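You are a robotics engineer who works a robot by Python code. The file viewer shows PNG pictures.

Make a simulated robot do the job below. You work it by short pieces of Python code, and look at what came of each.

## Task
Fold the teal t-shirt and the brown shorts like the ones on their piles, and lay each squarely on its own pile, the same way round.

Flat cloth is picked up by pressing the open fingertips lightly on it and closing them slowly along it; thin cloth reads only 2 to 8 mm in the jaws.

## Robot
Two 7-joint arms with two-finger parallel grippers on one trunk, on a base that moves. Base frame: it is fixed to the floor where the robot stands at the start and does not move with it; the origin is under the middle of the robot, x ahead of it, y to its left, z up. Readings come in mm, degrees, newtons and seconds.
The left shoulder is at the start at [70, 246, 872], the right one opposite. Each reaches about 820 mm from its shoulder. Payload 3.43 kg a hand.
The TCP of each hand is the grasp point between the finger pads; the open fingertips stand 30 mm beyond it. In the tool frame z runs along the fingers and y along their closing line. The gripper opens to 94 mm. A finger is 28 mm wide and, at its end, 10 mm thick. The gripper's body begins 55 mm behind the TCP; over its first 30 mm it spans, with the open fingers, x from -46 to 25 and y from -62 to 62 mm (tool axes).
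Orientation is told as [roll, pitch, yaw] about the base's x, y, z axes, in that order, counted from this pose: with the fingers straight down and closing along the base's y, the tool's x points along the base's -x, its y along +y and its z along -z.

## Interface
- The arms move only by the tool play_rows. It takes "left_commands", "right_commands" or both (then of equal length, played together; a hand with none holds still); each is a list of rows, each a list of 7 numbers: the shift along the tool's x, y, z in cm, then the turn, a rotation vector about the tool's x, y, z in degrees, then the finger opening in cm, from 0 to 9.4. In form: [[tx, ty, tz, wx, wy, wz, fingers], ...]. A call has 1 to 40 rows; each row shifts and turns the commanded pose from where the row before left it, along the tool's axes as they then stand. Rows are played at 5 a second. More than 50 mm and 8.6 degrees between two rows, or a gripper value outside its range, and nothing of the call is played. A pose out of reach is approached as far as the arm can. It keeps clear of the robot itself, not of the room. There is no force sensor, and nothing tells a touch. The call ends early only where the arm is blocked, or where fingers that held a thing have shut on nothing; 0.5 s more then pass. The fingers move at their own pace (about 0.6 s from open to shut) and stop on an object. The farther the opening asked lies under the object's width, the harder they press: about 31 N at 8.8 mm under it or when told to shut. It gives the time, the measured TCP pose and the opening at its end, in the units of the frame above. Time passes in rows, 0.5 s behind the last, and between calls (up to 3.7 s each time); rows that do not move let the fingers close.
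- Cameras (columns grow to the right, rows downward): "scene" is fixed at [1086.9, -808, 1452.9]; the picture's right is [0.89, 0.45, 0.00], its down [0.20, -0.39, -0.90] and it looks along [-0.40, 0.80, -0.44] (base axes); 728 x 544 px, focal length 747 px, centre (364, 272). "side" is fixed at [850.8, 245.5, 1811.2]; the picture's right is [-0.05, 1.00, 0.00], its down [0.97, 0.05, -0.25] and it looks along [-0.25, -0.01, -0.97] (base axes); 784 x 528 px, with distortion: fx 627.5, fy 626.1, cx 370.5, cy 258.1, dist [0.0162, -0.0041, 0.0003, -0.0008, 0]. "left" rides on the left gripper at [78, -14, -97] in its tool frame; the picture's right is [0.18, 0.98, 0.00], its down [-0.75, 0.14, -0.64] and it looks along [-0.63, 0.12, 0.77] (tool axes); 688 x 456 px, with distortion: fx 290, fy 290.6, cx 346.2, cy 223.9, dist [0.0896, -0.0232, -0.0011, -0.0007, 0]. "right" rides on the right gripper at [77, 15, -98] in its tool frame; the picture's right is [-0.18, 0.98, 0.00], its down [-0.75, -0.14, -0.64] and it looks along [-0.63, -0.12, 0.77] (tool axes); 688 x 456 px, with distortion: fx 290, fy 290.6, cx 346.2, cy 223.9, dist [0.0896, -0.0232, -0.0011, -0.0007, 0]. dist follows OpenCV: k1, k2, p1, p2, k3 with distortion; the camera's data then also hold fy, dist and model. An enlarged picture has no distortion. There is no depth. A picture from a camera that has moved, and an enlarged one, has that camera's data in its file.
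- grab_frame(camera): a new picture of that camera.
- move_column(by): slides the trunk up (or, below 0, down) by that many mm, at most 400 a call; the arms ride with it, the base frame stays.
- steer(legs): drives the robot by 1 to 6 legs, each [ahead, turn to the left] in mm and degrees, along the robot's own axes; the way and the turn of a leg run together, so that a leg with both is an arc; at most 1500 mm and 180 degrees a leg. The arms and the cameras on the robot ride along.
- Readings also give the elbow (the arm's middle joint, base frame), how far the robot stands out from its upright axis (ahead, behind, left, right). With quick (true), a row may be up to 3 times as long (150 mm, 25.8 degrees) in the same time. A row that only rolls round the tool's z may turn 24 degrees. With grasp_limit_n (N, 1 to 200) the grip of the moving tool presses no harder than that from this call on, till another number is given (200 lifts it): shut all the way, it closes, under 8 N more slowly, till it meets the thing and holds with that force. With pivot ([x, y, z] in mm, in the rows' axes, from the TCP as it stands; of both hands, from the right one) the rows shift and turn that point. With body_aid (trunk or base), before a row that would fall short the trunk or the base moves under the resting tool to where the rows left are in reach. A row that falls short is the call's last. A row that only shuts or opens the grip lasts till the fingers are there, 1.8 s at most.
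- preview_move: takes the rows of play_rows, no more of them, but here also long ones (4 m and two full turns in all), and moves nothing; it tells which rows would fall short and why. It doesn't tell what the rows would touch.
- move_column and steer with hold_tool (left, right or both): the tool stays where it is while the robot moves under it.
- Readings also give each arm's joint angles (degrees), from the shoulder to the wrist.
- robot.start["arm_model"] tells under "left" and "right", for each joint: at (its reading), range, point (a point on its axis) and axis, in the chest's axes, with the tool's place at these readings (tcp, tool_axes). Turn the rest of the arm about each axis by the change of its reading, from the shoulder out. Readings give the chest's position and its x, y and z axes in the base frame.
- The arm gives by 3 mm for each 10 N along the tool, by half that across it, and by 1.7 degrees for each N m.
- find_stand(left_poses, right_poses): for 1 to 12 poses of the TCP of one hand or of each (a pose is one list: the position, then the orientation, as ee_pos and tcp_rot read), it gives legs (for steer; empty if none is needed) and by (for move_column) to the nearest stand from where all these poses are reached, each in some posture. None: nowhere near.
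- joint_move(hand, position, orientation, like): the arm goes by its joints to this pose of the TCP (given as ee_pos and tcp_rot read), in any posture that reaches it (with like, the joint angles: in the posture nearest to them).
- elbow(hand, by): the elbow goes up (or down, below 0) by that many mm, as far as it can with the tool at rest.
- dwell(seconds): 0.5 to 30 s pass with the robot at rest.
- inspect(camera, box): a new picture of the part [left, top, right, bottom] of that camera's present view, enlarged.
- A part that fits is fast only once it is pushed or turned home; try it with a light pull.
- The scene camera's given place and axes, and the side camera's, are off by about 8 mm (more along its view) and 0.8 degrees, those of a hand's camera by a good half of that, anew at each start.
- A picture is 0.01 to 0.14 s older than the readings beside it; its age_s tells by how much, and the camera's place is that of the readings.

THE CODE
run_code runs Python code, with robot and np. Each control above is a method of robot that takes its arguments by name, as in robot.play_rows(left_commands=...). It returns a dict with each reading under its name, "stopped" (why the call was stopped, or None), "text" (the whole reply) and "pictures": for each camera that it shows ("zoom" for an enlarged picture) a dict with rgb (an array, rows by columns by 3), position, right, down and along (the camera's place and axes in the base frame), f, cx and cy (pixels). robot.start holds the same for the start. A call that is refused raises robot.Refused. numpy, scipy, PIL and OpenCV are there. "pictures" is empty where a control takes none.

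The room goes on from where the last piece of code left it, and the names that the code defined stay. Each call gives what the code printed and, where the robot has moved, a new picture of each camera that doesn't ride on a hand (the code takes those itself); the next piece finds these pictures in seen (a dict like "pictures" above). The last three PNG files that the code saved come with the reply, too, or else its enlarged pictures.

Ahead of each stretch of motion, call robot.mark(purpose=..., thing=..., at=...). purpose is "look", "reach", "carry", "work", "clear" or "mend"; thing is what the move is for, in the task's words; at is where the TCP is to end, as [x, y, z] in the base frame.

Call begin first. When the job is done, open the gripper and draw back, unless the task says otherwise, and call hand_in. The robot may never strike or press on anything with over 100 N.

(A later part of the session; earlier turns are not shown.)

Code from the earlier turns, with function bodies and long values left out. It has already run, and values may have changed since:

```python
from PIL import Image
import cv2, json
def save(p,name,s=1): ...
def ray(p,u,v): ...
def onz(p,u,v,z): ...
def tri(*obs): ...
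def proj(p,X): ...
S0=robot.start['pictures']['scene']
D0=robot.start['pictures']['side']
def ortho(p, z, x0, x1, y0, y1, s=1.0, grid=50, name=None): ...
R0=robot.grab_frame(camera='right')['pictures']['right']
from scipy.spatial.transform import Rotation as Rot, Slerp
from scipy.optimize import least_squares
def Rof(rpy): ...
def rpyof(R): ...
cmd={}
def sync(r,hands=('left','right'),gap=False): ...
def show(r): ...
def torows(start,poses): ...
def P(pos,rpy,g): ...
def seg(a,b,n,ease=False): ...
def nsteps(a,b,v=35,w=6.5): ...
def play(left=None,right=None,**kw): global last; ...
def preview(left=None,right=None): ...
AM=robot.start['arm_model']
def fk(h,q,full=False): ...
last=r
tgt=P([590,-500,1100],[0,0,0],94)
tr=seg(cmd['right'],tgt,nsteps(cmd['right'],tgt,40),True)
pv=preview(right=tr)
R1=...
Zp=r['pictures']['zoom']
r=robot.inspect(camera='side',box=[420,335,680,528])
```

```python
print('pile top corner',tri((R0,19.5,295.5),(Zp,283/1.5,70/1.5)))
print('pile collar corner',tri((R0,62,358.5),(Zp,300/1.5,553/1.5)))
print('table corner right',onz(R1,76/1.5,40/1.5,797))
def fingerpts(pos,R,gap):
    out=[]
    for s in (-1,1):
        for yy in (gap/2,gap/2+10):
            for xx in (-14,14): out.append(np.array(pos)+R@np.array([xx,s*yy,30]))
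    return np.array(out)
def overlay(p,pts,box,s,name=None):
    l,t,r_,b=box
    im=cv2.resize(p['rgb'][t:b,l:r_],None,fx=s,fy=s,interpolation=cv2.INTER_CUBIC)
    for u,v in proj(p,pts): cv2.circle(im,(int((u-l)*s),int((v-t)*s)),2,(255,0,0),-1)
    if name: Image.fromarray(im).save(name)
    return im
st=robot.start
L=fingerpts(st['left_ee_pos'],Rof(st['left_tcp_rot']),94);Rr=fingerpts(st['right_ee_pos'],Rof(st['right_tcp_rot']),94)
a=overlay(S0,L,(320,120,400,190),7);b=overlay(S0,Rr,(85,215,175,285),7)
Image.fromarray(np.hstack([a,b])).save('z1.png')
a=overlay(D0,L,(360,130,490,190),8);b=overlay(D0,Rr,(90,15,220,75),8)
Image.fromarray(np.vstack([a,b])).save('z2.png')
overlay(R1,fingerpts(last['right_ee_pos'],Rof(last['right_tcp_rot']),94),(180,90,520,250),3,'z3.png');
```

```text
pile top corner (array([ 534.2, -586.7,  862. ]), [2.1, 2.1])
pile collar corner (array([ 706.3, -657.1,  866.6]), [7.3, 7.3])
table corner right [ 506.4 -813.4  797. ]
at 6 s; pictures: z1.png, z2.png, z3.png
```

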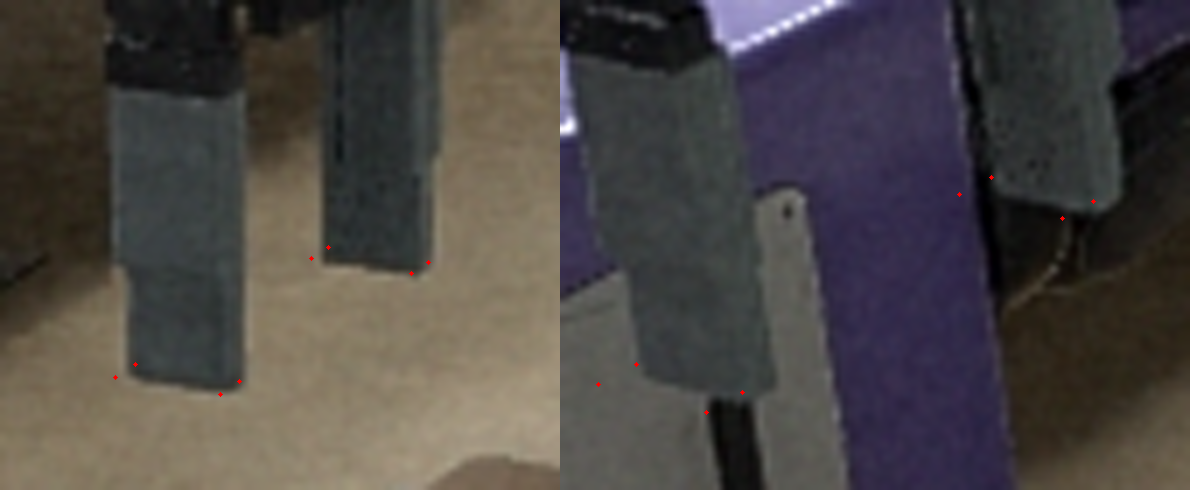

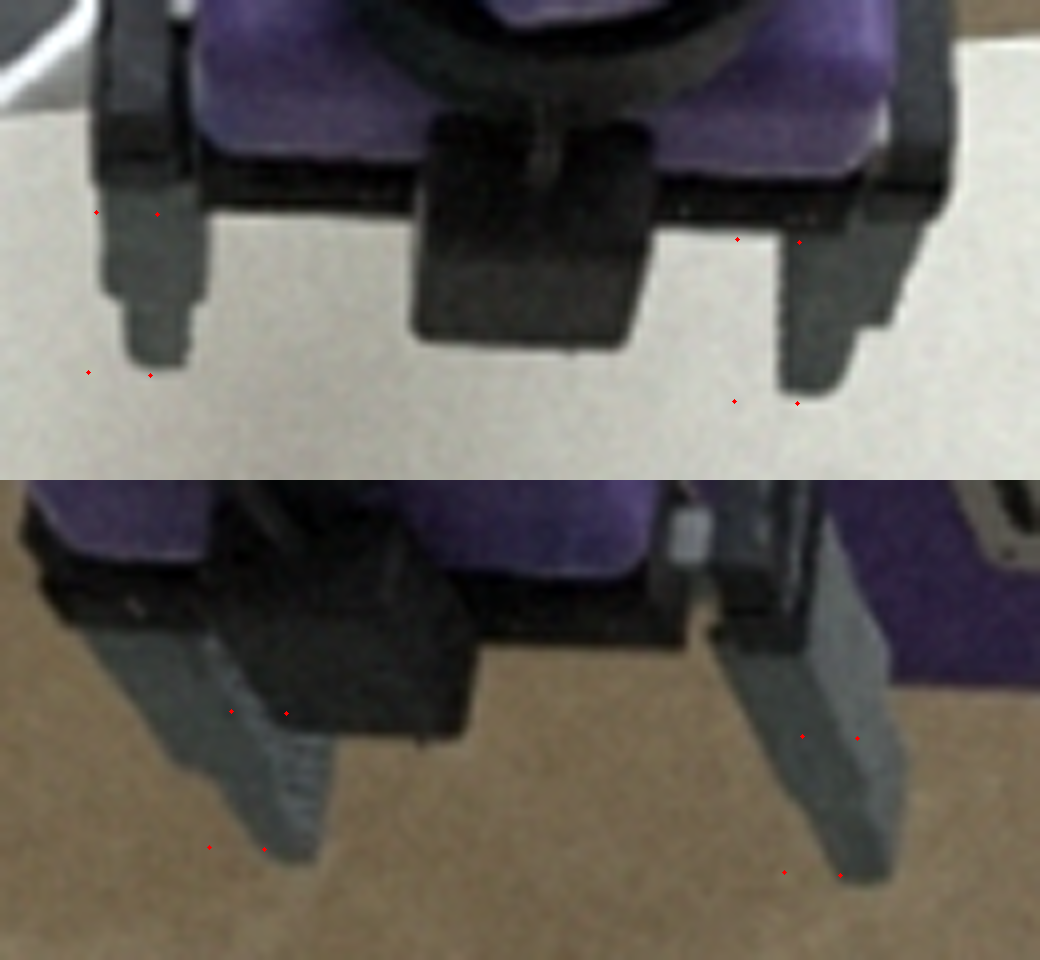

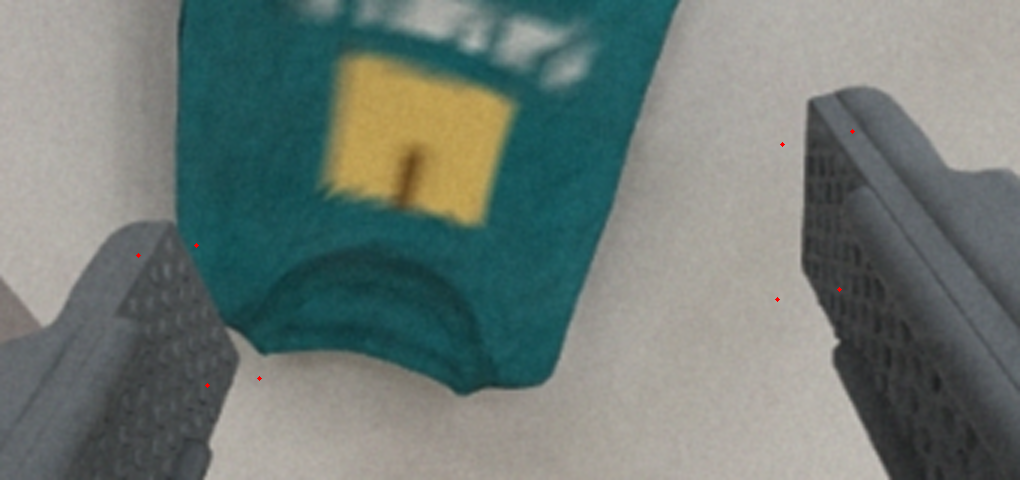

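```python
L1=robot.grab_frame(camera='left')['pictures']['left'];save(L1,'z1.png',2)
D1=robot.grab_frame(camera='side')['pictures']['side'];S1=robot.grab_frame(camera='scene')['pictures']['scene']
a=ortho(L1,800,430,1030,-270,280,1.1);b=ortho(D1,800,430,1030,-270,280,1.1)
Image.fromarray(np.hstack([a,b])).save('z2.png')
a=ortho(R1,800,430,1030,-270,280,1.1);b=ortho(S1,800,430,1030,-270,280,1.1)
Image.fromarray(np.hstack([a,b])).save('z3.png')
```

```text
at 6 s; pictures: z1.png, z2.png, z3.png
```

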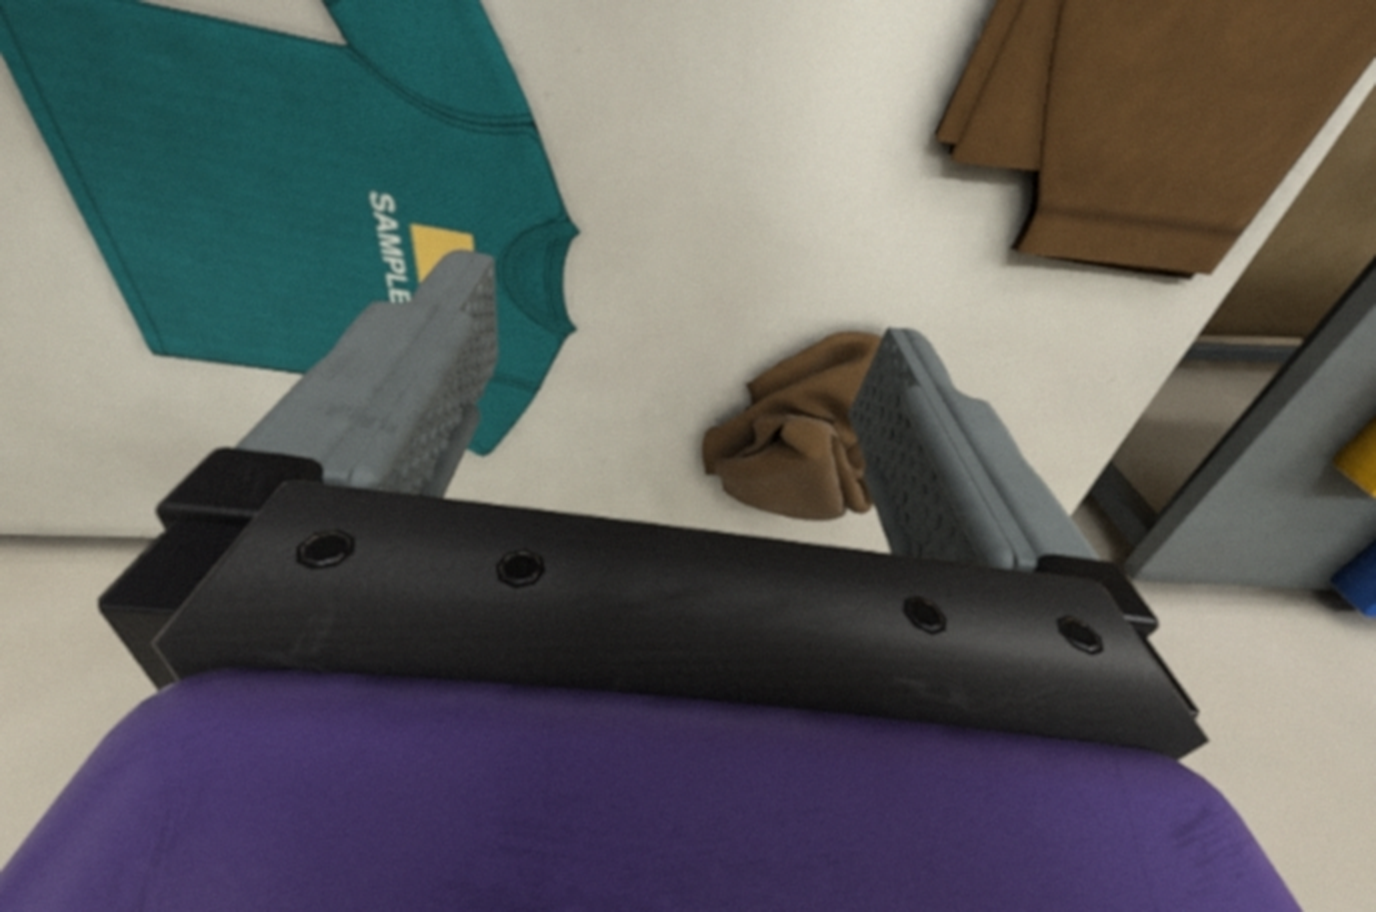

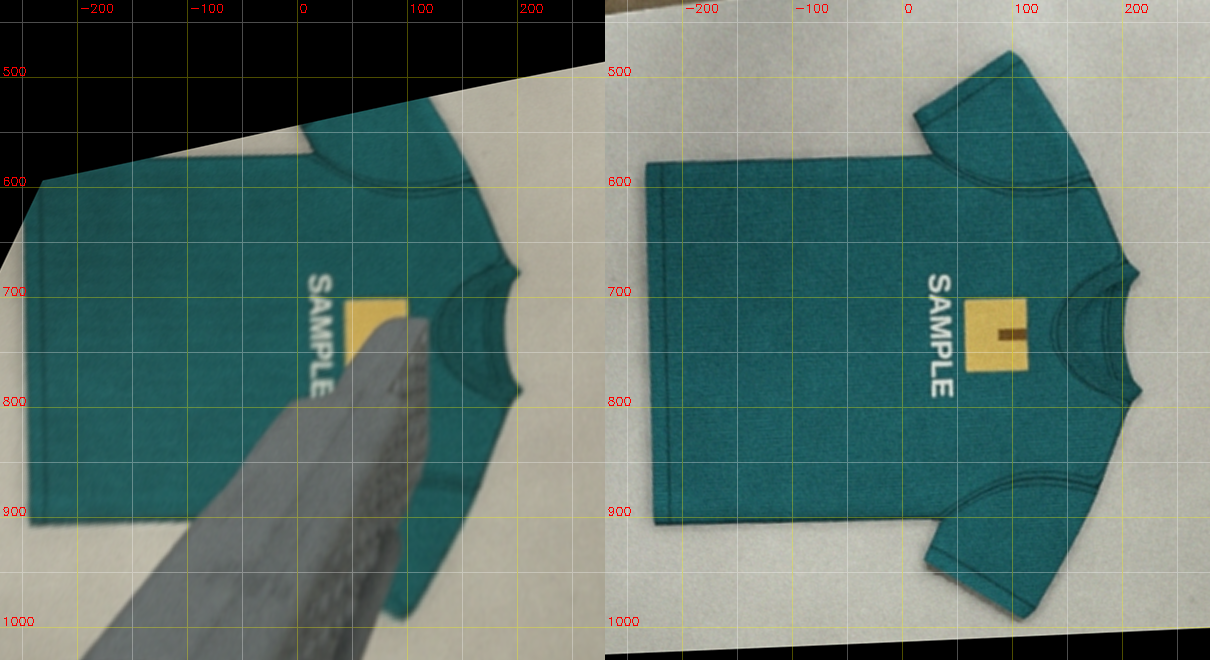

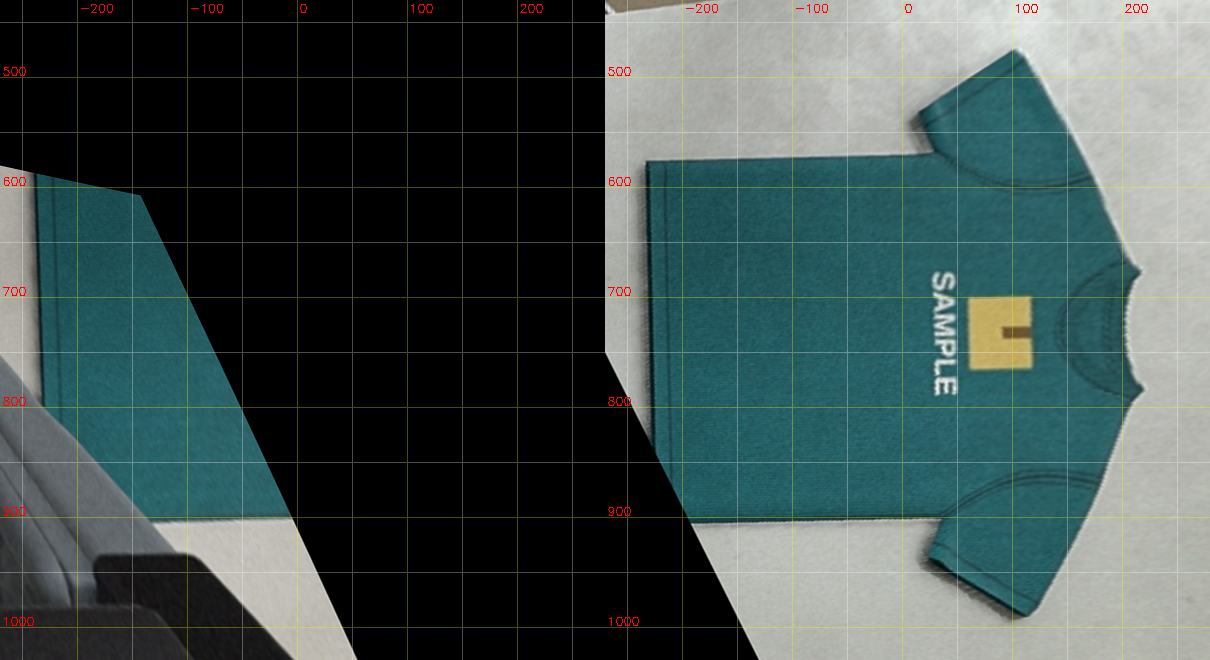

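```python
def opx(p,u,v,off=0): return proj(p,[430+v/1.1,-270+(u-off)/1.1,800])[0]
L0=dict(L1);L0['position']=np.array([451.5,273.3,1183.3])
OBS=[]
for n,(u,v) in dict(hemN=(646,163),hemF=(654.5,524),pitN=(933,155),nkN=(1139,273),nkF=(1142,391),lg1=(964.5,299),lg2=(1026,298),sFT=(1021,619),sNT=(1011,51),sNL=(913.5,116)).items(): OBS.append(('side',D1,n,opx(D1,u,v,605),0.8))
for n,(u,v) in dict(hemF=(29.5,525),pitN=(315,154),nkN=(520,273),nkF=(522,391),lg1=(344.5,300),lg2=(407,299),sFT=(403,620)).items(): OBS.append(('left',L1,n,opx(L1,u,v),0.7))
for n,(u,v) in dict(hemN=(647,161),pitN=(936,152),nkN=(1141,272),nkF=(1144,390),lg1=(968,297),lg2=(1030.5,296),sFT=(1026,616),sNT=(1017,49)).items(): OBS.append(('scene',S1,n,opx(S1,u,v,605),0.8))
for n,(u,v) in dict(hemN=(416,379),pitN=(670,336),sNL=(656,309)).items(): OBS.append(('right',R0,n,np.array([u,v])/1.5-0.17,0.8))
OBS.append(('right',R1,'hemF',None,0))
OBS.pop()
for n,(u,v) in dict(nkN=(407,250),nkF=(407,332),pitN=(137,66)).items(): OBS.append(('left',L0,n,np.array([u,v])/1.5-0.17,0.8))
FIX=[('side',D0,[544,288.6-53.5,1056.3],(360+156/8-.5,130+366/8-.5)),('side',D0,[544,288.6+53.5,1056.3],(360+812/8-.5,130+394/8-.5)),
('side',D0,[361,-88.5-53.5,1002.9],(90+290/8-.5,15+382/8-.5)),('side',D0,[361,-88.5+53.5,1002.9],(90+866/8-.5,15+403/8-.5)),
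('scene',S0,[530,288.6-58,1056.3],(320+180/7-.5,120+382.5/7-.5)),('scene',S0,[530,288.6+49,1056.3],(320+370/7-.5,120+269/7-.5)),
('scene',S0,[347,-88.5-58,1002.9],(85+137/7-.5,215+387/7-.5)),('scene',S0,[347,-88.5+49,1002.9],(85+488/7-.5,215+205/7-.5))]
def adj(p,d):
    M=np.stack([p['right'],p['down'],p['along']],1);q=dict(p)
    q['position']=np.array(p['position'])+M@d[:3]
    M2=M@Rot.from_rotvec(d[3:],degrees=True).as_matrix()
    q['right'],q['down'],q['along']=M2.T;return q
cams=['scene','side','left','right'];names=sorted({o[2] for o in OBS})
x0=[0]*24+[800]
for n in names:
    o=[o for o in OBS if o[2]==n][0];x0+=list(onz(o[1],*o[3],800)[:2])
def res(x):
    d={c:x[6*i:6*i+6] for i,c in enumerate(cams)};z=x[24];out=[]
    for c,p,n,uv,s in OBS:
        i=names.index(n);out+=list((proj(adj(p,d[c]),[x[25+2*i],x[26+2*i],z-(2 if n[0] in 'hspn' else 0)])[0]-uv)/s)
    for c,p,X,uv in FIX: out+=list((proj(adj(p,d[c]),X)[0]-uv)/1.0)
    for c in cams:
        k=1 if c in('scene','side') else 0.5
        out+=list(d[c][:3]/(np.array([5,5,8])*k))+list(d[c][3:]/(0.5*k))
    return np.array(out)
sol=least_squares(res,np.array(x0,float));CAL={c:sol.x[6*i:6*i+6] for i,c in enumerate(cams)}
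print({c:np.round(v,2).tolist() for c,v in CAL.items()},'z',sol.x[24],'rms',np.sqrt(np.mean(sol.fun**2)),'sd z',np.sqrt(np.linalg.inv(sol.jac.T@sol.jac)[24,24]))
for i,n in enumerate(names): print(n,sol.x[25+2*i:27+2*i])
def cam(c):
    p=robot.grab_frame(camera=c)['pictures'][c];return adj(p,CAL[c])
def zoom(c,box):
    p=robot.inspect(camera=c,box=box)['pictures']['zoom'];return adj(p,CAL[c])
print('pile top corner',tri((adj(R0,CAL['right']),19.5,295.5),(adj(Zp,CAL['right']),283/1.5,70/1.5)))
Zc=adj(Zp,CAL['right'])
for n,(u,v) in dict(c1=(280,66),c2=(760,208),sh=(628,612),nk1=(541,624),nk2=(346,584),lg1=(424,293),lg2=(596,339),lg3=(561,459)).items(): print(n,onz(Zc,u/1.5,v/1.5,862))
ortho(Zc,862,480,840,-720,-380,2.2,name='z1.png')
ortho(cam('side'),800,380,1030,-300,300,1.4,name='z2.png');
```

```text
{'scene': [-0.53, 2.31, -15.09, -0.03, -0.09, 0.09], 'side': [-0.59, 3.78, -2.74, 0.16, -0.43, 0.19], 'left': [0.72, 3.08, 2.55, 0.11, 0.16, -0.02], 'right': [-1.04, 1.63, 3.82, -0.08, -0.05, 0.22]} z 803.4541086649789 rms 0.6273951281530598 sd z 1.3508891513382053
hemF [ 907.8 -236.2]
hemN [ 578.9 -243.8]
lg1 [703.7  47.7]
lg2 [702.8 104. ]
nkF [786.9 209.1]
nkN [680.2 206.9]
pitN [571.2  18.8]
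sFT [994.4 100. ]
sNL [535.3   3.4]
sNT [477.4  91.4]
pile top corner (array([ 537.1, -588.5,  859.7]), [1.2, 1.2])
c1 [ 534.7 -589.   862. ]
c2 [ 607.5 -436.3  862. ]
sh [ 783.3 -510.5  862. ]
nk1 [ 782.7 -555.   862. ]
nk2 [ 740.1 -642.9  862. ]
lg1 [ 613.7 -564.3  862. ]
lg2 [ 643.7 -502.6  862. ]
lg3 [ 693.2 -526.7  862. ]
at 6 s; pictures: z1.png, z2.png
```

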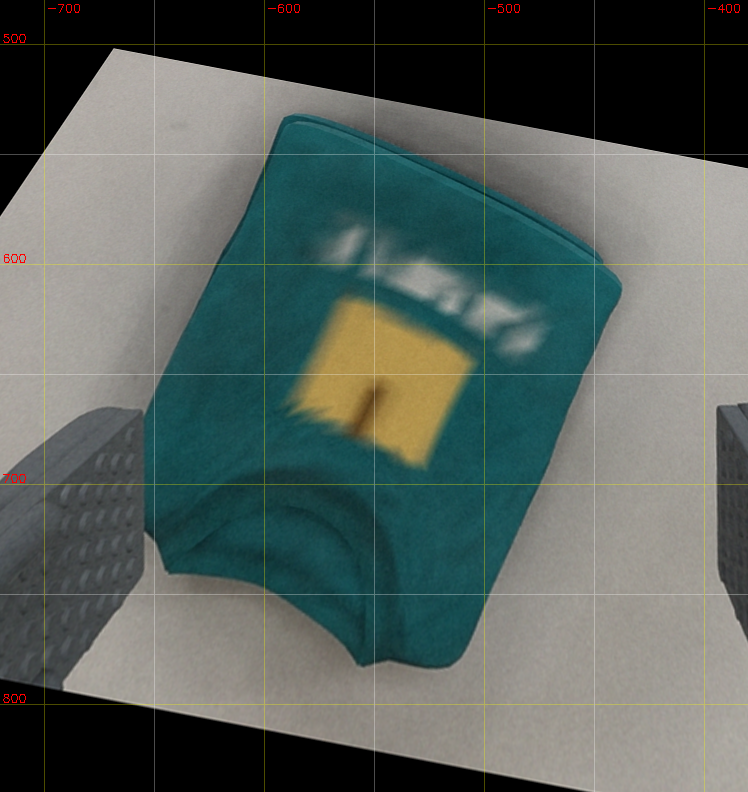

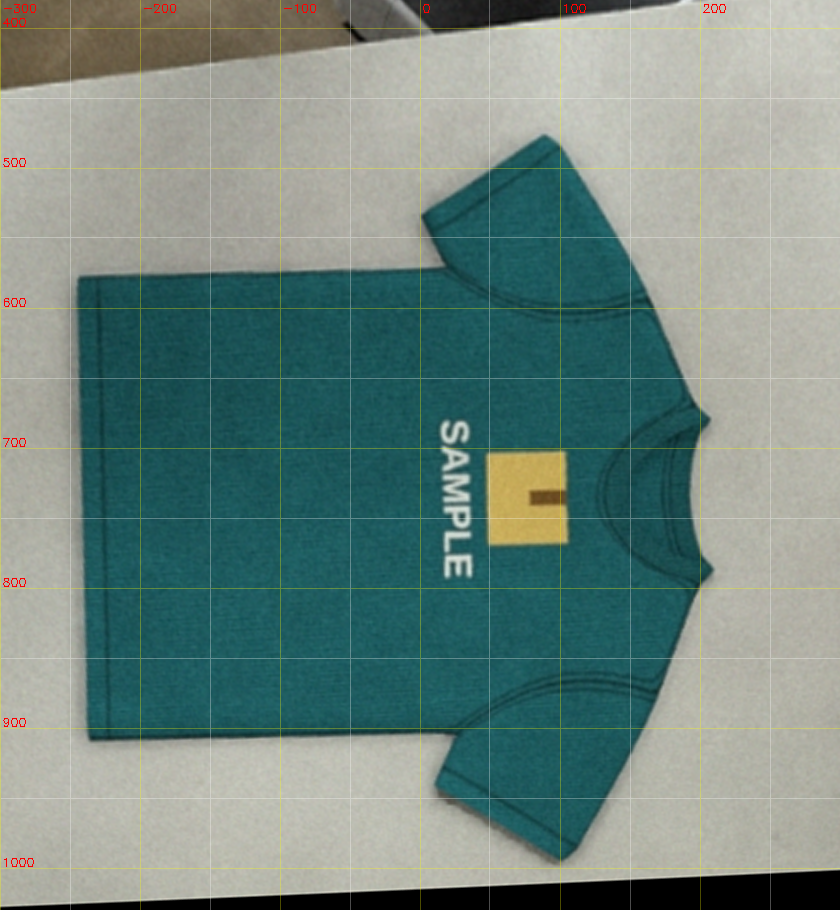

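```python
def fk_all(h,q):
    m=AM[h];R=np.eye(3);t=np.zeros(3);pts=[];axs=[]
    for i in range(7):
        a=np.array(m['axis'][i]);a=a/np.linalg.norm(a);p=np.array(m['point'][i])
        pts.append(R@p+t);axs.append(R@a)
        Ri=cv2.Rodrigues(a*np.radians(q[i]-m['at'][i]))[0]
        t=t+R@(p-Ri@p);R=R@Ri
    return R@np.array(m['tcp'])+t,R@np.array(m['tool_axes']).T,np.array(pts),np.array(axs)
def ik(h,pos,R,base,q0,it=60):
    # base=(x,y,heading,chest z)
    Rb=Rot.from_euler('z',base[2],degrees=True).as_matrix()
    p=Rb.T@(np.array(pos)-[base[0],base[1],base[3]]);Q=Rb.T@R
    q=np.array(q0,float);lo,hi=np.array(AM[h]['range']).T
    for k in range(it):
        x,X,pts,axs=fk_all(h,q)
        e=np.r_[p-x,200*cv2.Rodrigues(Q@X.T)[0].ravel()]
        if np.linalg.norm(e)<0.3: break
        J=np.vstack([np.cross(axs,x-pts).T,200*axs.T])
        free=np.ones(7)
        for _ in range(3):
            Jf=J*free;dq=np.degrees(Jf.T@np.linalg.solve(Jf@Jf.T+100*np.eye(6),e))
            b=((q>=hi-1e-6)&(dq>0))|((q<=lo+1e-6)&(dq<0))
            if not b.any(): break
            free[b]=0
        dq*=min(1,15/np.abs(dq).max());q=np.clip(q+dq,lo,hi)
    el=Rb@pts[3]+[base[0],base[1],base[3]]
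    return q,np.linalg.norm(e),el
def chain(h,poses,base,q0=None,verbose=True):
    q=np.array(last[h+'_joint angles'] if q0 is None else q0);out=[]
    for ps in poses:
        q,e,el=ik(h,ps[0],ps[1],base,q);out.append(e)
        if verbose: print(h,ps[0],'err %.1f'%e,q.round(),'elbow',el.round())
    return q,out
def T(yaw,tilt=0,dirn=0):
    # fingers tilted by `tilt` deg toward the base direction `dirn`; yaw as in tcp_rot
    ax=np.array([np.sin(np.radians(dirn)),-np.cos(np.radians(dirn)),0])
    return Rot.from_rotvec(ax*tilt,degrees=True).as_matrix()@Rof([0,0,yaw])
print(T(0,30,0)[:,2])
for cz in (1072,1150):
    print('chest',cz)
    B=(200,0,0,cz)
    chain('left',[P([600,200,1050],T(-45),0),P([508,100,830],T(-90),0),P([540,100,1050],T(-90,10),0),P([520,100,1300],T(-90,30),0),P([750,100,1100],T(-90,30),0),P([950,100,850],T(-90,30),0),P([680,100,850],T(-90),0)],B)
    chain('right',[P([600,-350,1000],T(45),0),P([602,-226,830],T(90),0),P([600,-226,1000],T(90,10),0),P([520,-226,1230],T(90,30),0),P([720,-226,1020],T(90,30),0),P([880,-226,850],T(90,30),0),P([780,-226,850],T(90),0)],B)
```

```text
[ 0.5  0.  -0.9]
chest 1072
left [ 600.  200. 1050.] err 0.1 [168.  37.  31. 118. -12. -89.  23.] elbow [ 343.  407. 1303.]
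left [508. 100. 830.] err 0.0 [138.  21.  40. 138. -59. -49.  11.] elbow [ 474.  330. 1262.]
left [ 540.  100. 1050.] err 0.1 [164.  35.  54. 129. -21. -82.   2.] elbow [ 356.  391. 1309.]
left [ 520.  100. 1300.] err 0.1 [ 169.   34.   77.  100.   -5. -123.   17.] elbow [ 324.  386. 1322.]
left [ 750.  100. 1100.] err 0.0 [131.  33.  72.  98. -54. -92.   1.] elbow [ 470.  379. 1237.]
left [950. 100. 850.] err 0.0 [ 91.   7.  71.  41. -77. -64. -33.] elbow [ 561.  252. 1070.]
left [680. 100. 850.] err 0.0 [106.  33.  66. 103. -54. -87.   1.] elbow [ 521.  380. 1133.]
right [ 600. -350. 1000.] err 0.0 [ 121.   82.   78.  120.  -29. -131.   42.] elbow [ 330. -529. 1101.]
right [ 602. -226.  830.] err 0.2 [ 98.  65.  72. 126. -65. -95.  -1.] elbow [ 416. -498. 1083.]
right [ 600. -226. 1000.] err 0.1 [ 119.   69.   82.  130.  -41. -113.    9.] elbow [ 388. -505. 1133.]
right [ 520. -226. 1230.] err 0.0 [ 152.   64.   93.  122.   -7. -139.   26.] elbow [ 342. -493. 1209.]
right [ 720. -226. 1020.] err 0.0 [ 107.   62.   91.  118.  -70. -100.   -2.] elbow [ 425. -488. 1120.]
right [ 880. -226.  850.] err 0.1 [ 86.  41.  87.  79. -93. -72. -24.] elbow [ 508. -412. 1054.]
right [ 780. -226.  850.] err 0.0 [  90.   42.   84.   82.  -57. -102.  -18.] elbow [ 506. -417. 1071.]
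chest 1150
left [ 600.  200. 1050.] err 0.0 [164.  32.  24. 125. -22. -71.  17.] elbow [ 364.  388. 1386.]
left [508. 100. 830.] err 0.0 [132.   2.  30. 133. -74. -28.  17.] elbow [ 504.  243. 1324.]
left [ 540.  100. 1050.] err 0.2 [162.  27.  45. 136. -33. -63.  -1.] elbow [ 370.  361. 1398.]
left [ 520.  100. 1300.] err 0.0 [ 170.   40.   73.  117.  -14. -109.   16.] elbow [ 320.  409. 1386.]
left [ 750.  100. 1100.] err 0.1 [131.  32.  62. 105. -64. -79.   2.] elbow [ 473.  378. 1311.]
left [950. 100. 850.] err 0.1 [ 84.   1.  65.  30. -75. -55. -38.] elbow [ 557.  224. 1107.]
left [680. 100. 850.] err 0.0 [103.  28.  57. 100. -62. -73.  -3.] elbow [ 534.  361. 1193.]
right [ 600. -350. 1000.] err 0.0 [ 110.   86.   76.  124.  -46. -116.   32.] elbow [ 320. -533. 1161.]
right [ 602. -226.  830.] err 0.1 [ 90.  62.  67. 122. -79. -83.  -4.] elbow [ 430. -489. 1139.]
right [ 600. -226. 1000.] err 0.0 [ 111.   71.   75.  134.  -58. -102.    5.] elbow [ 388. -510. 1188.]
right [ 520. -226. 1230.] err 0.2 [ 144.   72.   93.  136.  -19. -129.   23.] elbow [ 336. -513. 1245.]
right [ 720. -226. 1020.] err 0.0 [105.  64.  80. 122. -83. -88.  -3.] elbow [ 421. -493. 1185.]
right [ 880. -226.  850.] err 0.2 [ 84.  37.  77.  75. -98. -59. -25.] elbow [ 515. -399. 1116.]
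right [ 780. -226.  850.] err 0.0 [ 87.  39.  76.  78. -63. -88. -25.] elbow [ 512. -407. 1131.]
at 6 s; pictures: none, as the robot has not moved
```

```python
from scipy.interpolate import CubicSpline, PchipInterpolator
def path(start,wps,v=35,w=6.5,ease=True,n=None):
    """smooth path through the waypoints, evenly paced, eased at both ends"""
    pts=[start]+list(wps)
    d=[max(np.linalg.norm(a[0]-b[0])/v,np.degrees(Rot.from_matrix(a[1].T@b[1]).magnitude())/w,1e-3) for a,b in zip(pts,pts[1:])]
    return timed(pts,d,n,ease)
def timed(pts,d,n=None,ease=True):
    t=np.r_[0,np.cumsum(d)];n=n or int(np.ceil(t[-1]*(1.2 if ease else 1)))
    s=np.arange(1,n+1)/n
    if ease: s=0.65*s+0.35*(0.5-0.5*np.cos(np.pi*s))
    s=np.minimum(s*t[-1],t[-1])
    X=PchipInterpolator(t,np.array([p[0] for p in pts]))(s);sl=Slerp(t,Rot.from_matrix([p[1] for p in pts]))
    G=np.interp(s,t,[p[2] for p in pts])
    return [(X[i],sl(s[i]).as_matrix(),G[i]) for i in range(n)]
def path2(wl,wr,v=35,w=6.5,ease=True):
    L=[cmd['left']]+list(wl);R=[cmd['right']]+list(wr)
    f=lambda a,b:max(np.linalg.norm(a[0]-b[0])/v,np.degrees(Rot.from_matrix(a[1].T@b[1]).magnitude())/w,1e-3)
    d=[max(f(L[i],L[i+1]),f(R[i],R[i+1])) for i in range(len(L)-1)]
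    for k in range(20):
        n=int(np.ceil(sum(d)*(1.2 if ease else 1)))+k
        a,b=timed(L,d,n,ease),timed(R,d,n,ease)
        if all(np.linalg.norm(x[0]-y[0])<49 and np.degrees(Rot.from_matrix(x[1].T@y[1]).magnitude())<8.4 for tr in ([L[0]]+a,[R[0]]+b) for x,y in zip(tr,tr[1:])): break
    return a,b
def path1(h,wps,v=35,w=6.5,ease=True):
    o='right' if h=='left' else 'left'
    a,b=path2(*((wps,[cmd[o]]*len(wps)) if h=='left' else ([cmd[o]]*len(wps),wps)),v,w,ease)
    return a if h=='left' else b
def ok(pv): return 'every row is in reach' in pv['text']
robot.mark(purpose='reach',thing='teal t-shirt',at=[508,100,845])
r=robot.steer(legs=[[200,0]]);last=r;sync(r);show(r)
a,b=path2([P([540,130,950],T(-75),55),P([508,100,848],T(-90),48)],[P([625,-260,930],T(75),55),P([604,-226,848],T(90),48)],38)
pv=preview(a,b)
if ok(pv):
    play(a,b)
    save(cam('left'),'l.png',1.5);save(cam('right'),'r.png',1.5)
```

```text
t 8.7 stopped None base [200.1, 2.2, -0.0] chest [197.6, -0.3, 1072.2]
  left [728.4, 286.6, 1287.0] [0.0, 0.0, -0.2] gap 94.0 q [149.7, 5.3, 3.3, 34.3, 59.2, -155.0, 63.3] el [440.0, 270.0, 1306.0]
  right [784.8, -502.5, 1101.9] [0.0, -0.1, -0.1] gap 94.0 q [117.2, 40.1, 75.7, 30.3, -27.7, -141.4, 43.8] el [483.0, -412.0, 1176.0]
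every row is in reach
t 12.9 stopped None base [200.2, 2.2, -0.0] chest [198.2, -0.3, 1071.3]
  left [508.8, 100.8, 847.9] [-0.1, 0.1, -90.1] gap 49.0 q [123.8, 36.1, 54.1, 137.9, -60.8, -72.2, 21.0] el [485.0, 396.0, 1194.9]
  right [603.7, -226.1, 847.4] [-0.1, 0.1, 90.1] gap 49.0 q [91.7, 65.8, 82.1, 126.0, -61.8, -101.8, 1.7] el [412.0, -499.0, 1072.0]
  err {'left': array([ 0.8,  0.8, -0.1]), 'right': array([-0.3, -0.1, -0.6])}
at 13 s; pictures: scene, side, l.png, r.png
```

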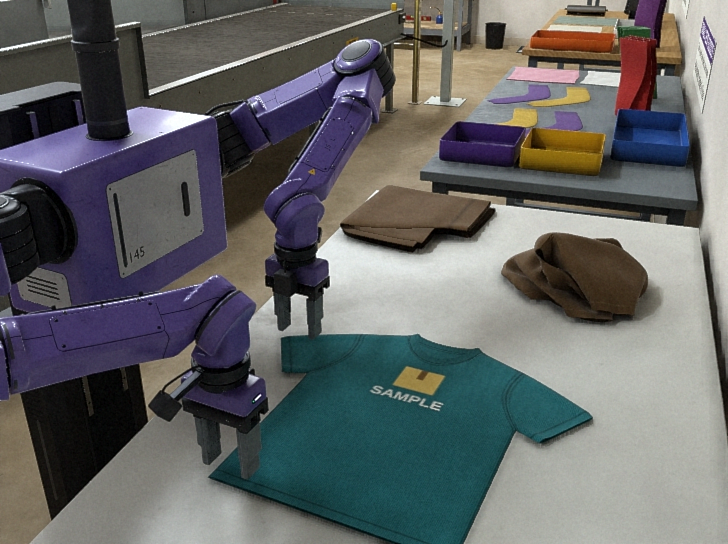

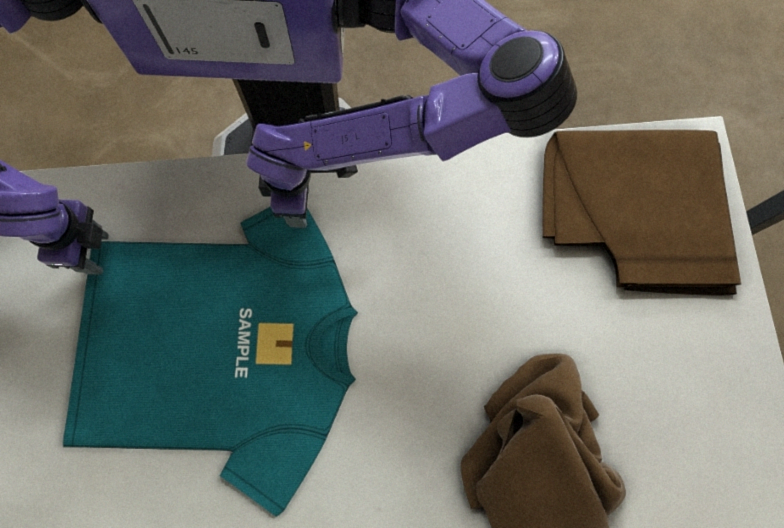

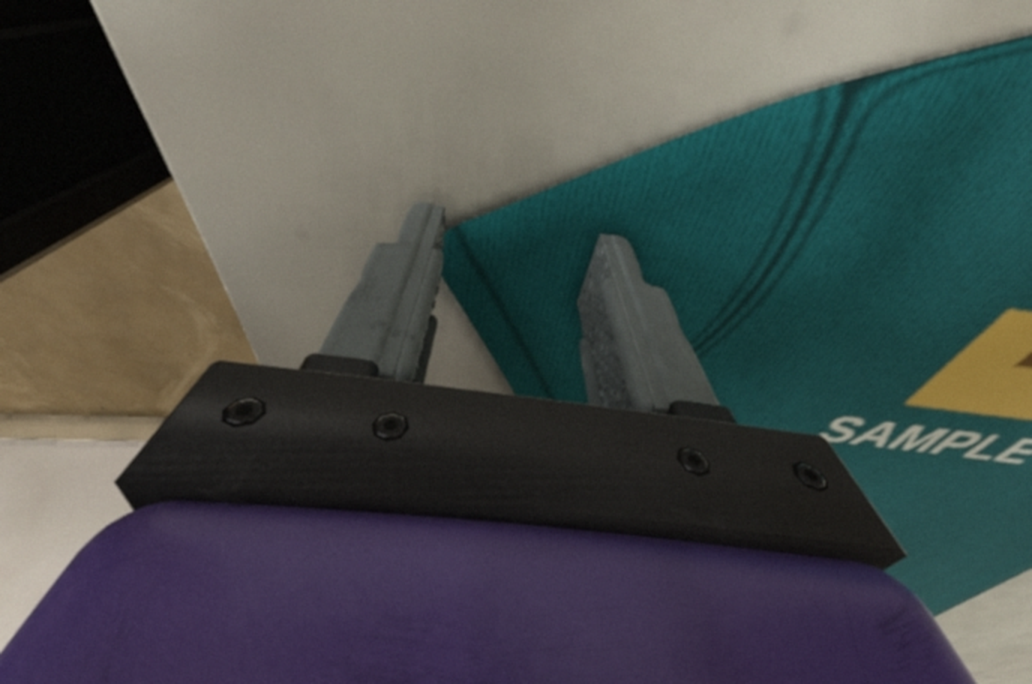

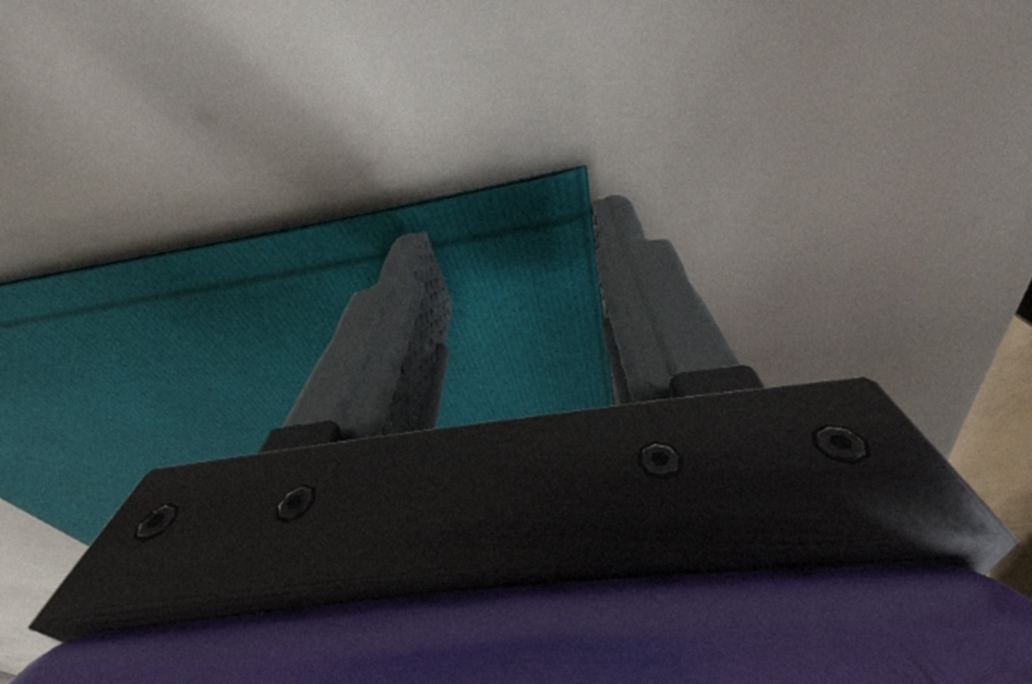

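```python
Rr=cam('right');Ll=cam('left');Dd=adj(D1,CAL['side'])
print(tri((Rr,586/1.5,167/1.5),(Dd,*opx(D1,646,163,605))), onz(Rr,586/1.5,167/1.5,801))
print(onz(Ll,455/1.5,227/1.5,801))
a=seg(cmd['left'],P([507,97,828],T(-90),48),4,True);b=seg(cmd['right'],P([604,-227,828],T(90),48),4,True)
play(a,b)
def hands(s=1.0,name='h.png'):
    global Ll,Rr
    Ll=cam('left');Rr=cam('right')
    im=np.hstack([Ll['rgb'],Rr['rgb']]);Image.fromarray(im).resize((int(im.shape[1]*s),int(im.shape[0]*s)),Image.LANCZOS).save(name)
def tips(name='t.png',box=[230,90,460,280]):
    im=np.hstack([zoom('left',box)['rgb'],zoom('right',box)['rgb']]);Image.fromarray(im).save(name)
tips()
```

```text
(array([ 578.2, -245.2,  798.1]), [0.9, 0.9]) [ 579.3 -246.5  801. ]
[485.6 101.6 801. ]
t 15.0 stopped None base [200.2, 2.2, -0.0] chest [197.0, 0.0, 1071.2]
  left [507.5, 97.2, 832.1] [0.3, 0.1, -89.9] gap 46.1 q [121.9, 33.9, 52.8, 137.2, -64.8, -69.8, 22.6] el [494.0, 387.0, 1190.0]
  right [604.0, -226.7, 832.1] [-0.5, -0.1, 90.0] gap 46.1 q [90.0, 65.7, 81.0, 125.6, -65.2, -99.1, 0.3] el [412.0, -499.0, 1067.0]
  err {'left': array([0.5, 0.2, 4.1]), 'right': array([0. , 0.3, 4.1])}
at 15 s; pictures: scene, side, t.png
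```

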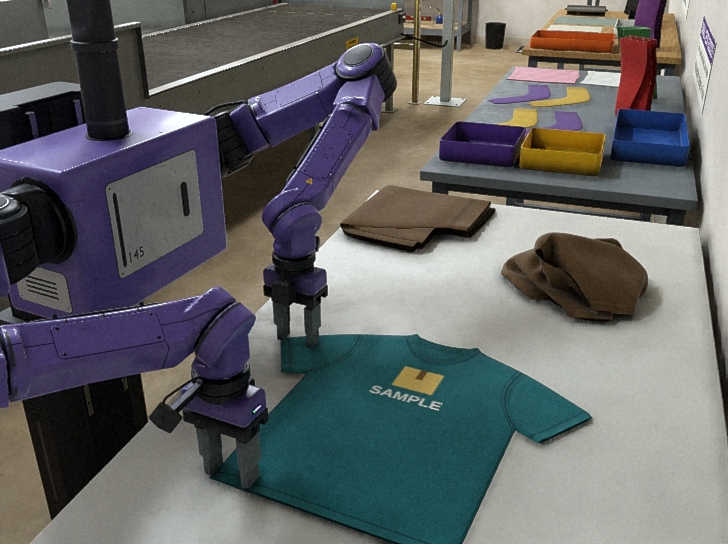

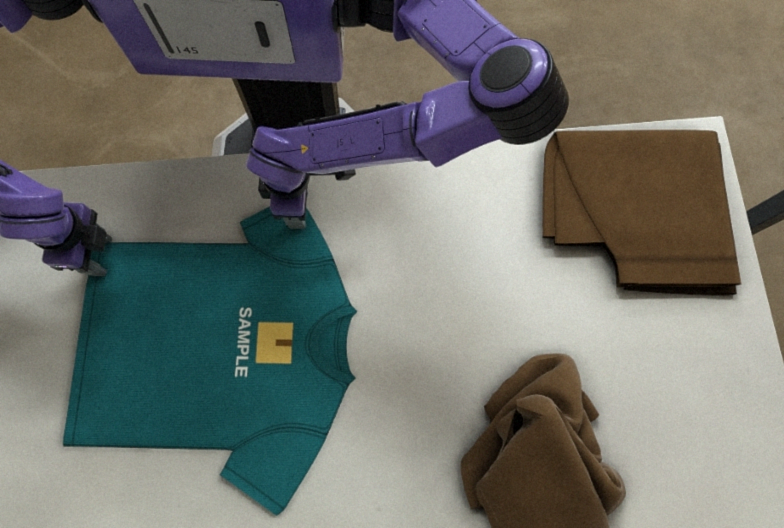

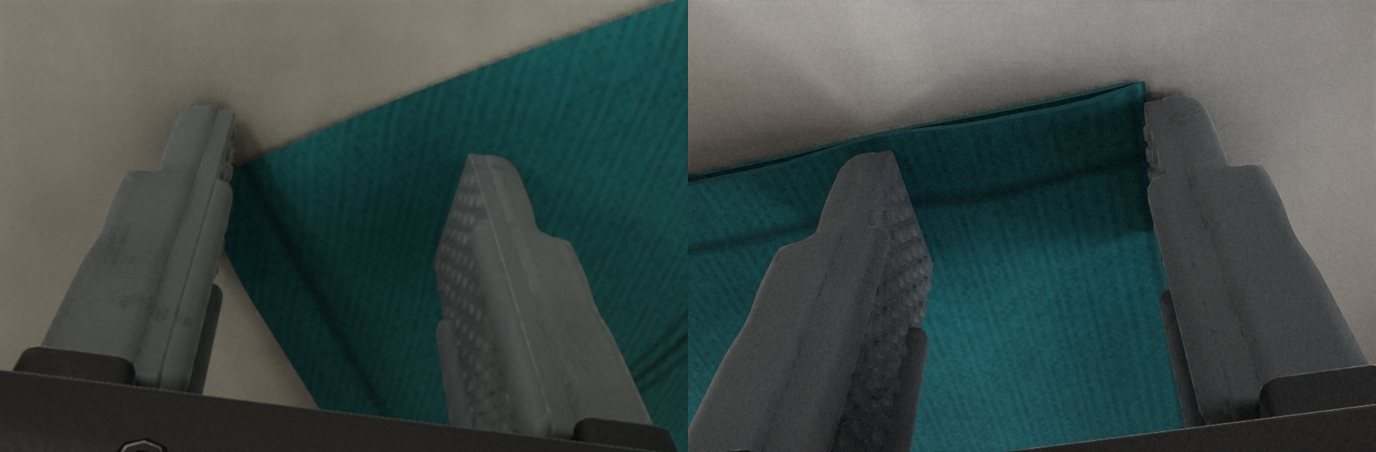

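```python
def closing(h,dp=(0,0,0),step=6):
    p,R,g=cmd[h];gs=list(np.arange(g-step,11,-step))+[0,0]
    return [(p+np.array(dp)*min(1,(g-x)/g),R,x) for x in gs]
play(closing('left',(0,0,1.5)),closing('right',(0,0,1.5)))
tips()
save(zoom('scene',[180,420,300,510]),'z.png')
```

```text
t 27.2 stopped None base [200.2, 2.2, -0.0] chest [197.3, -0.1, 1071.2]
  left [507.7, 97.0, 832.2] [0.3, 0.1, -89.8] gap 4.0 q [122.1, 33.8, 52.7, 137.3, -64.8, -69.6, 22.6] el [494.0, 386.0, 1191.0]
  right [604.3, -226.9, 832.4] [0.0, -0.1, 90.1] gap 4.3 q [90.3, 65.6, 80.8, 125.3, -64.5, -99.3, 0.2] el [413.0, -499.0, 1067.0]
  err {'left': array([0.7, 0. , 2.7]), 'right': array([0.3, 0.1, 2.9])}
at 27 s; pictures: scene, side, t.png, z.png
```

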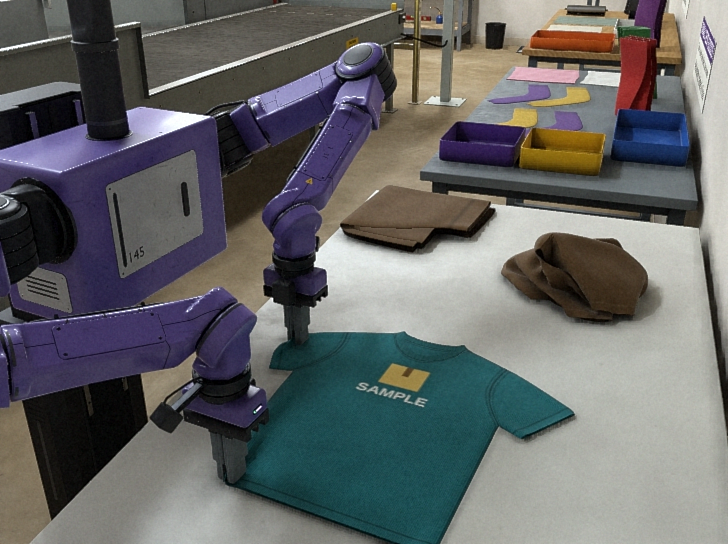

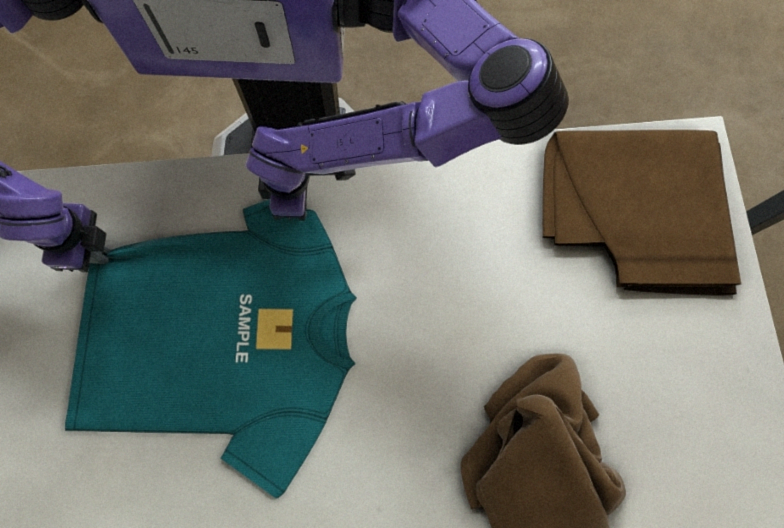

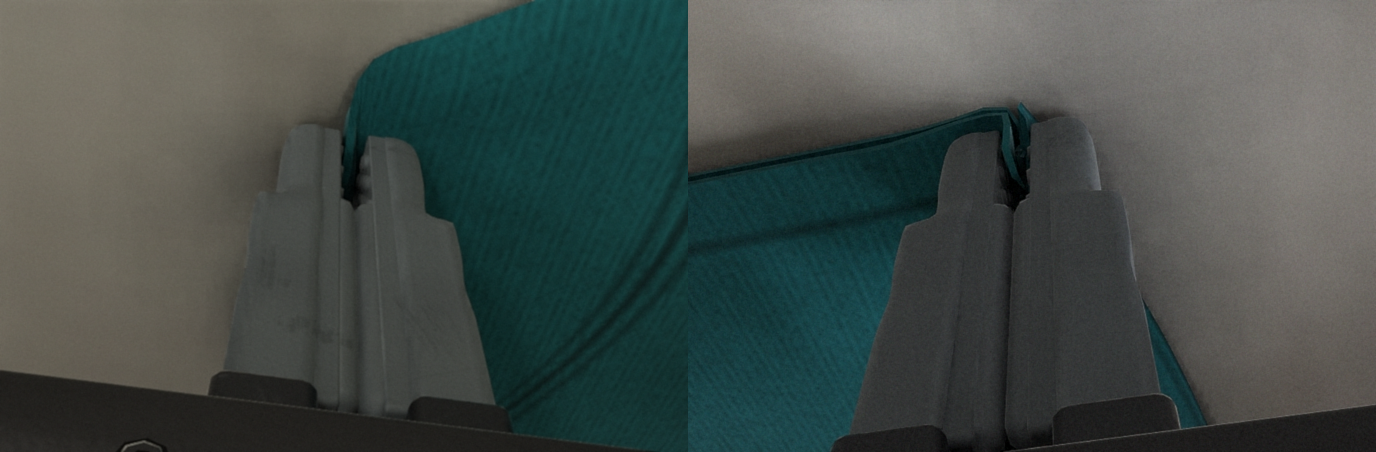

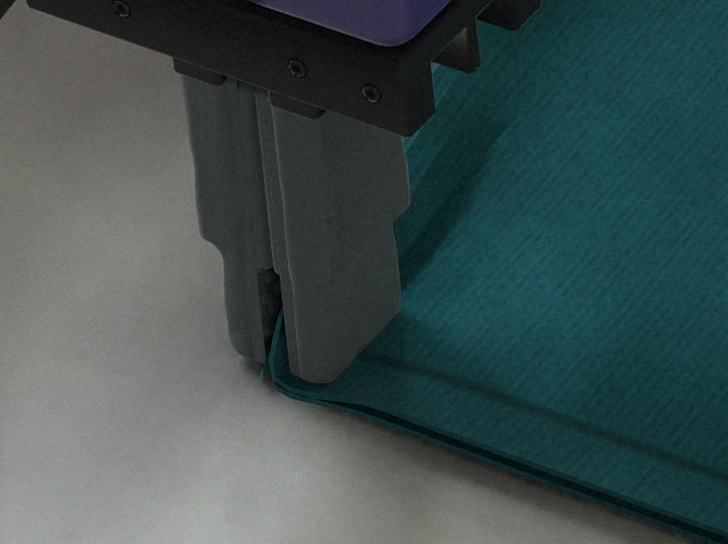

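```python
def tipP(tip,R,g=0): return (np.array(tip,float)-30*R[:,2],R,g)
def tipof(h): return cmd[h][0]+30*cmd[h][1][:,2]
wl=[tipP([515,98,900],T(-90,8)),tipP([520,100,1080],T(-90,25)),tipP([510,100,1278],T(-90,42))]
wr=[tipP([603,-226,880],T(90,8)),tipP([565,-228,1025],T(90,25)),tipP([510,-230,1216],T(90,42))]
a,b=path2(wl,wr,26)
print([round(np.linalg.norm(x[0]+30*x[1][:,2]-y[0]-30*y[1][:,2])) for x,y in zip(a,b)])
pv=preview(a,b)
if ok(pv):
    robot.mark(purpose='work',thing='teal t-shirt',at=a[-1][0].tolist())
    play(a,b);hands()
```

```text
[338, 337, 337, 337, 336, 336, 336, 336, 336, 336, 336, 336, 336, 336, 336, 336, 336, 336, 336, 336, 336, 336]
every row is in reach
t 32.3 stopped None base [200.2, 2.2, -0.0] chest [198.5, -0.3, 1072.0]
  left [490.9, 100.6, 1300.2] [41.9, -0.1, -90.3] gap 4.0 q [159.7, 39.3, 96.3, 110.0, -13.1, -131.0, 33.3] el [351.0, 406.0, 1301.0]
  right [491.5, -229.6, 1238.6] [-41.6, 0.0, 90.1] gap 4.3 q [148.1, 68.0, 105.1, 129.1, -11.2, -139.6, 29.6] el [331.0, -505.0, 1191.0]
  err {'left': array([ 1. ,  0.6, -0.1]), 'right': array([1.6, 0.4, 0.3])}
at 33 s; pictures: scene, side, h.png
```

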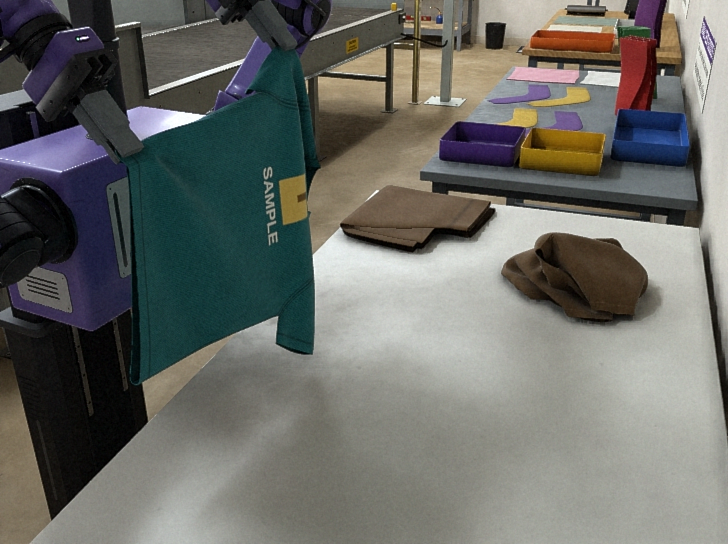

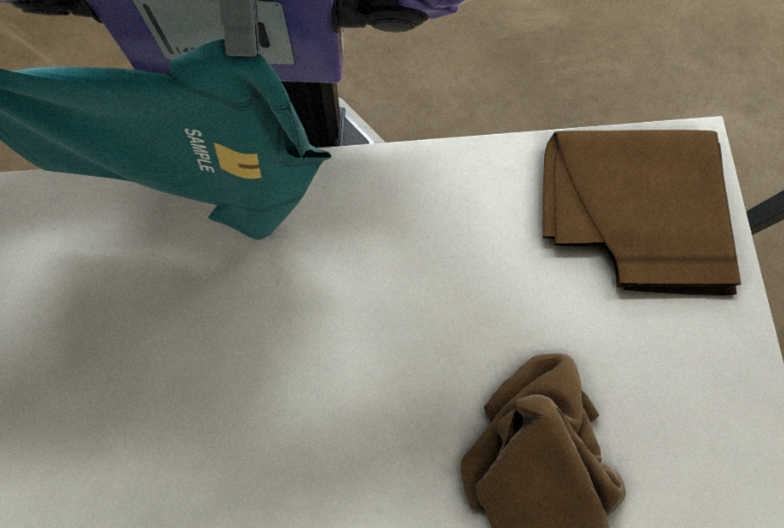

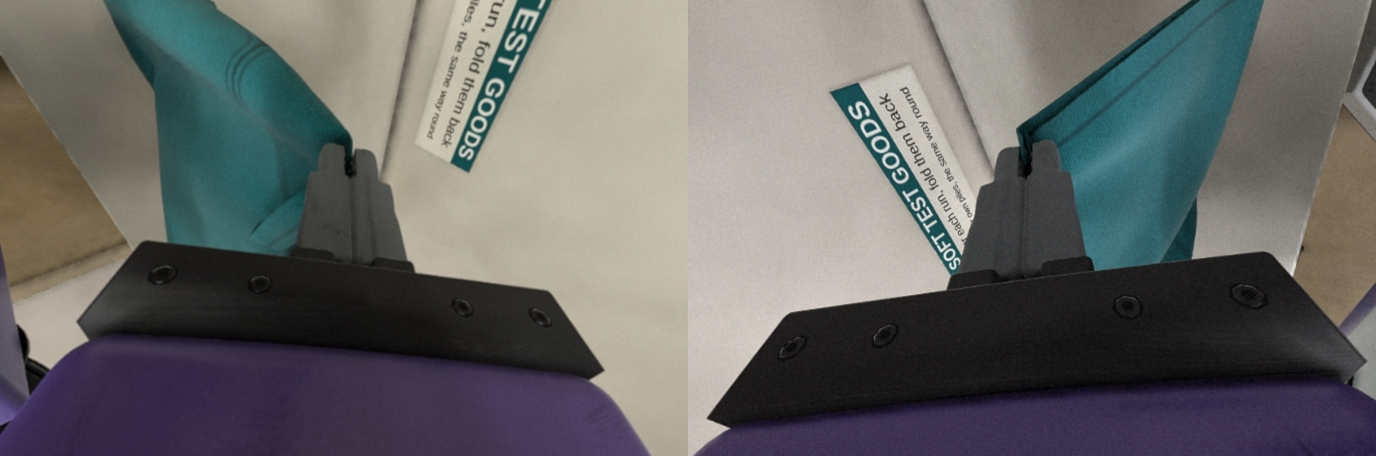

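```python
Sc=cam('scene');Sd=cam('side')
print('sleeve tip',tri((Sc,312,354),(Sd,262,239)),'sleeve low',tri((Sc,277,344),(Sd,209,217)),'hem',tri((Sc,135,385),(Sd,43,168)),'neck',tri((Sc,319,166),(Sd,331,155)))
save(zoom('scene',[100,30,400,400]),'z1.png');save(zoom('side',[0,20,360,260]),'z2.png')
```

```text
sleeve tip (array([566.5,  44. , 819.6]), [0.7, 0.7]) sleeve low (array([551.2, -30.9, 875.5]), [0.3, 0.3]) hem (array([ 504.3, -270.4,  936.1]), [0.2, 0.2]) neck (array([ 522.2,  171.6, 1083.9]), [7.5, 7.5])
at 35 s; pictures: z1.png, z2.png
```

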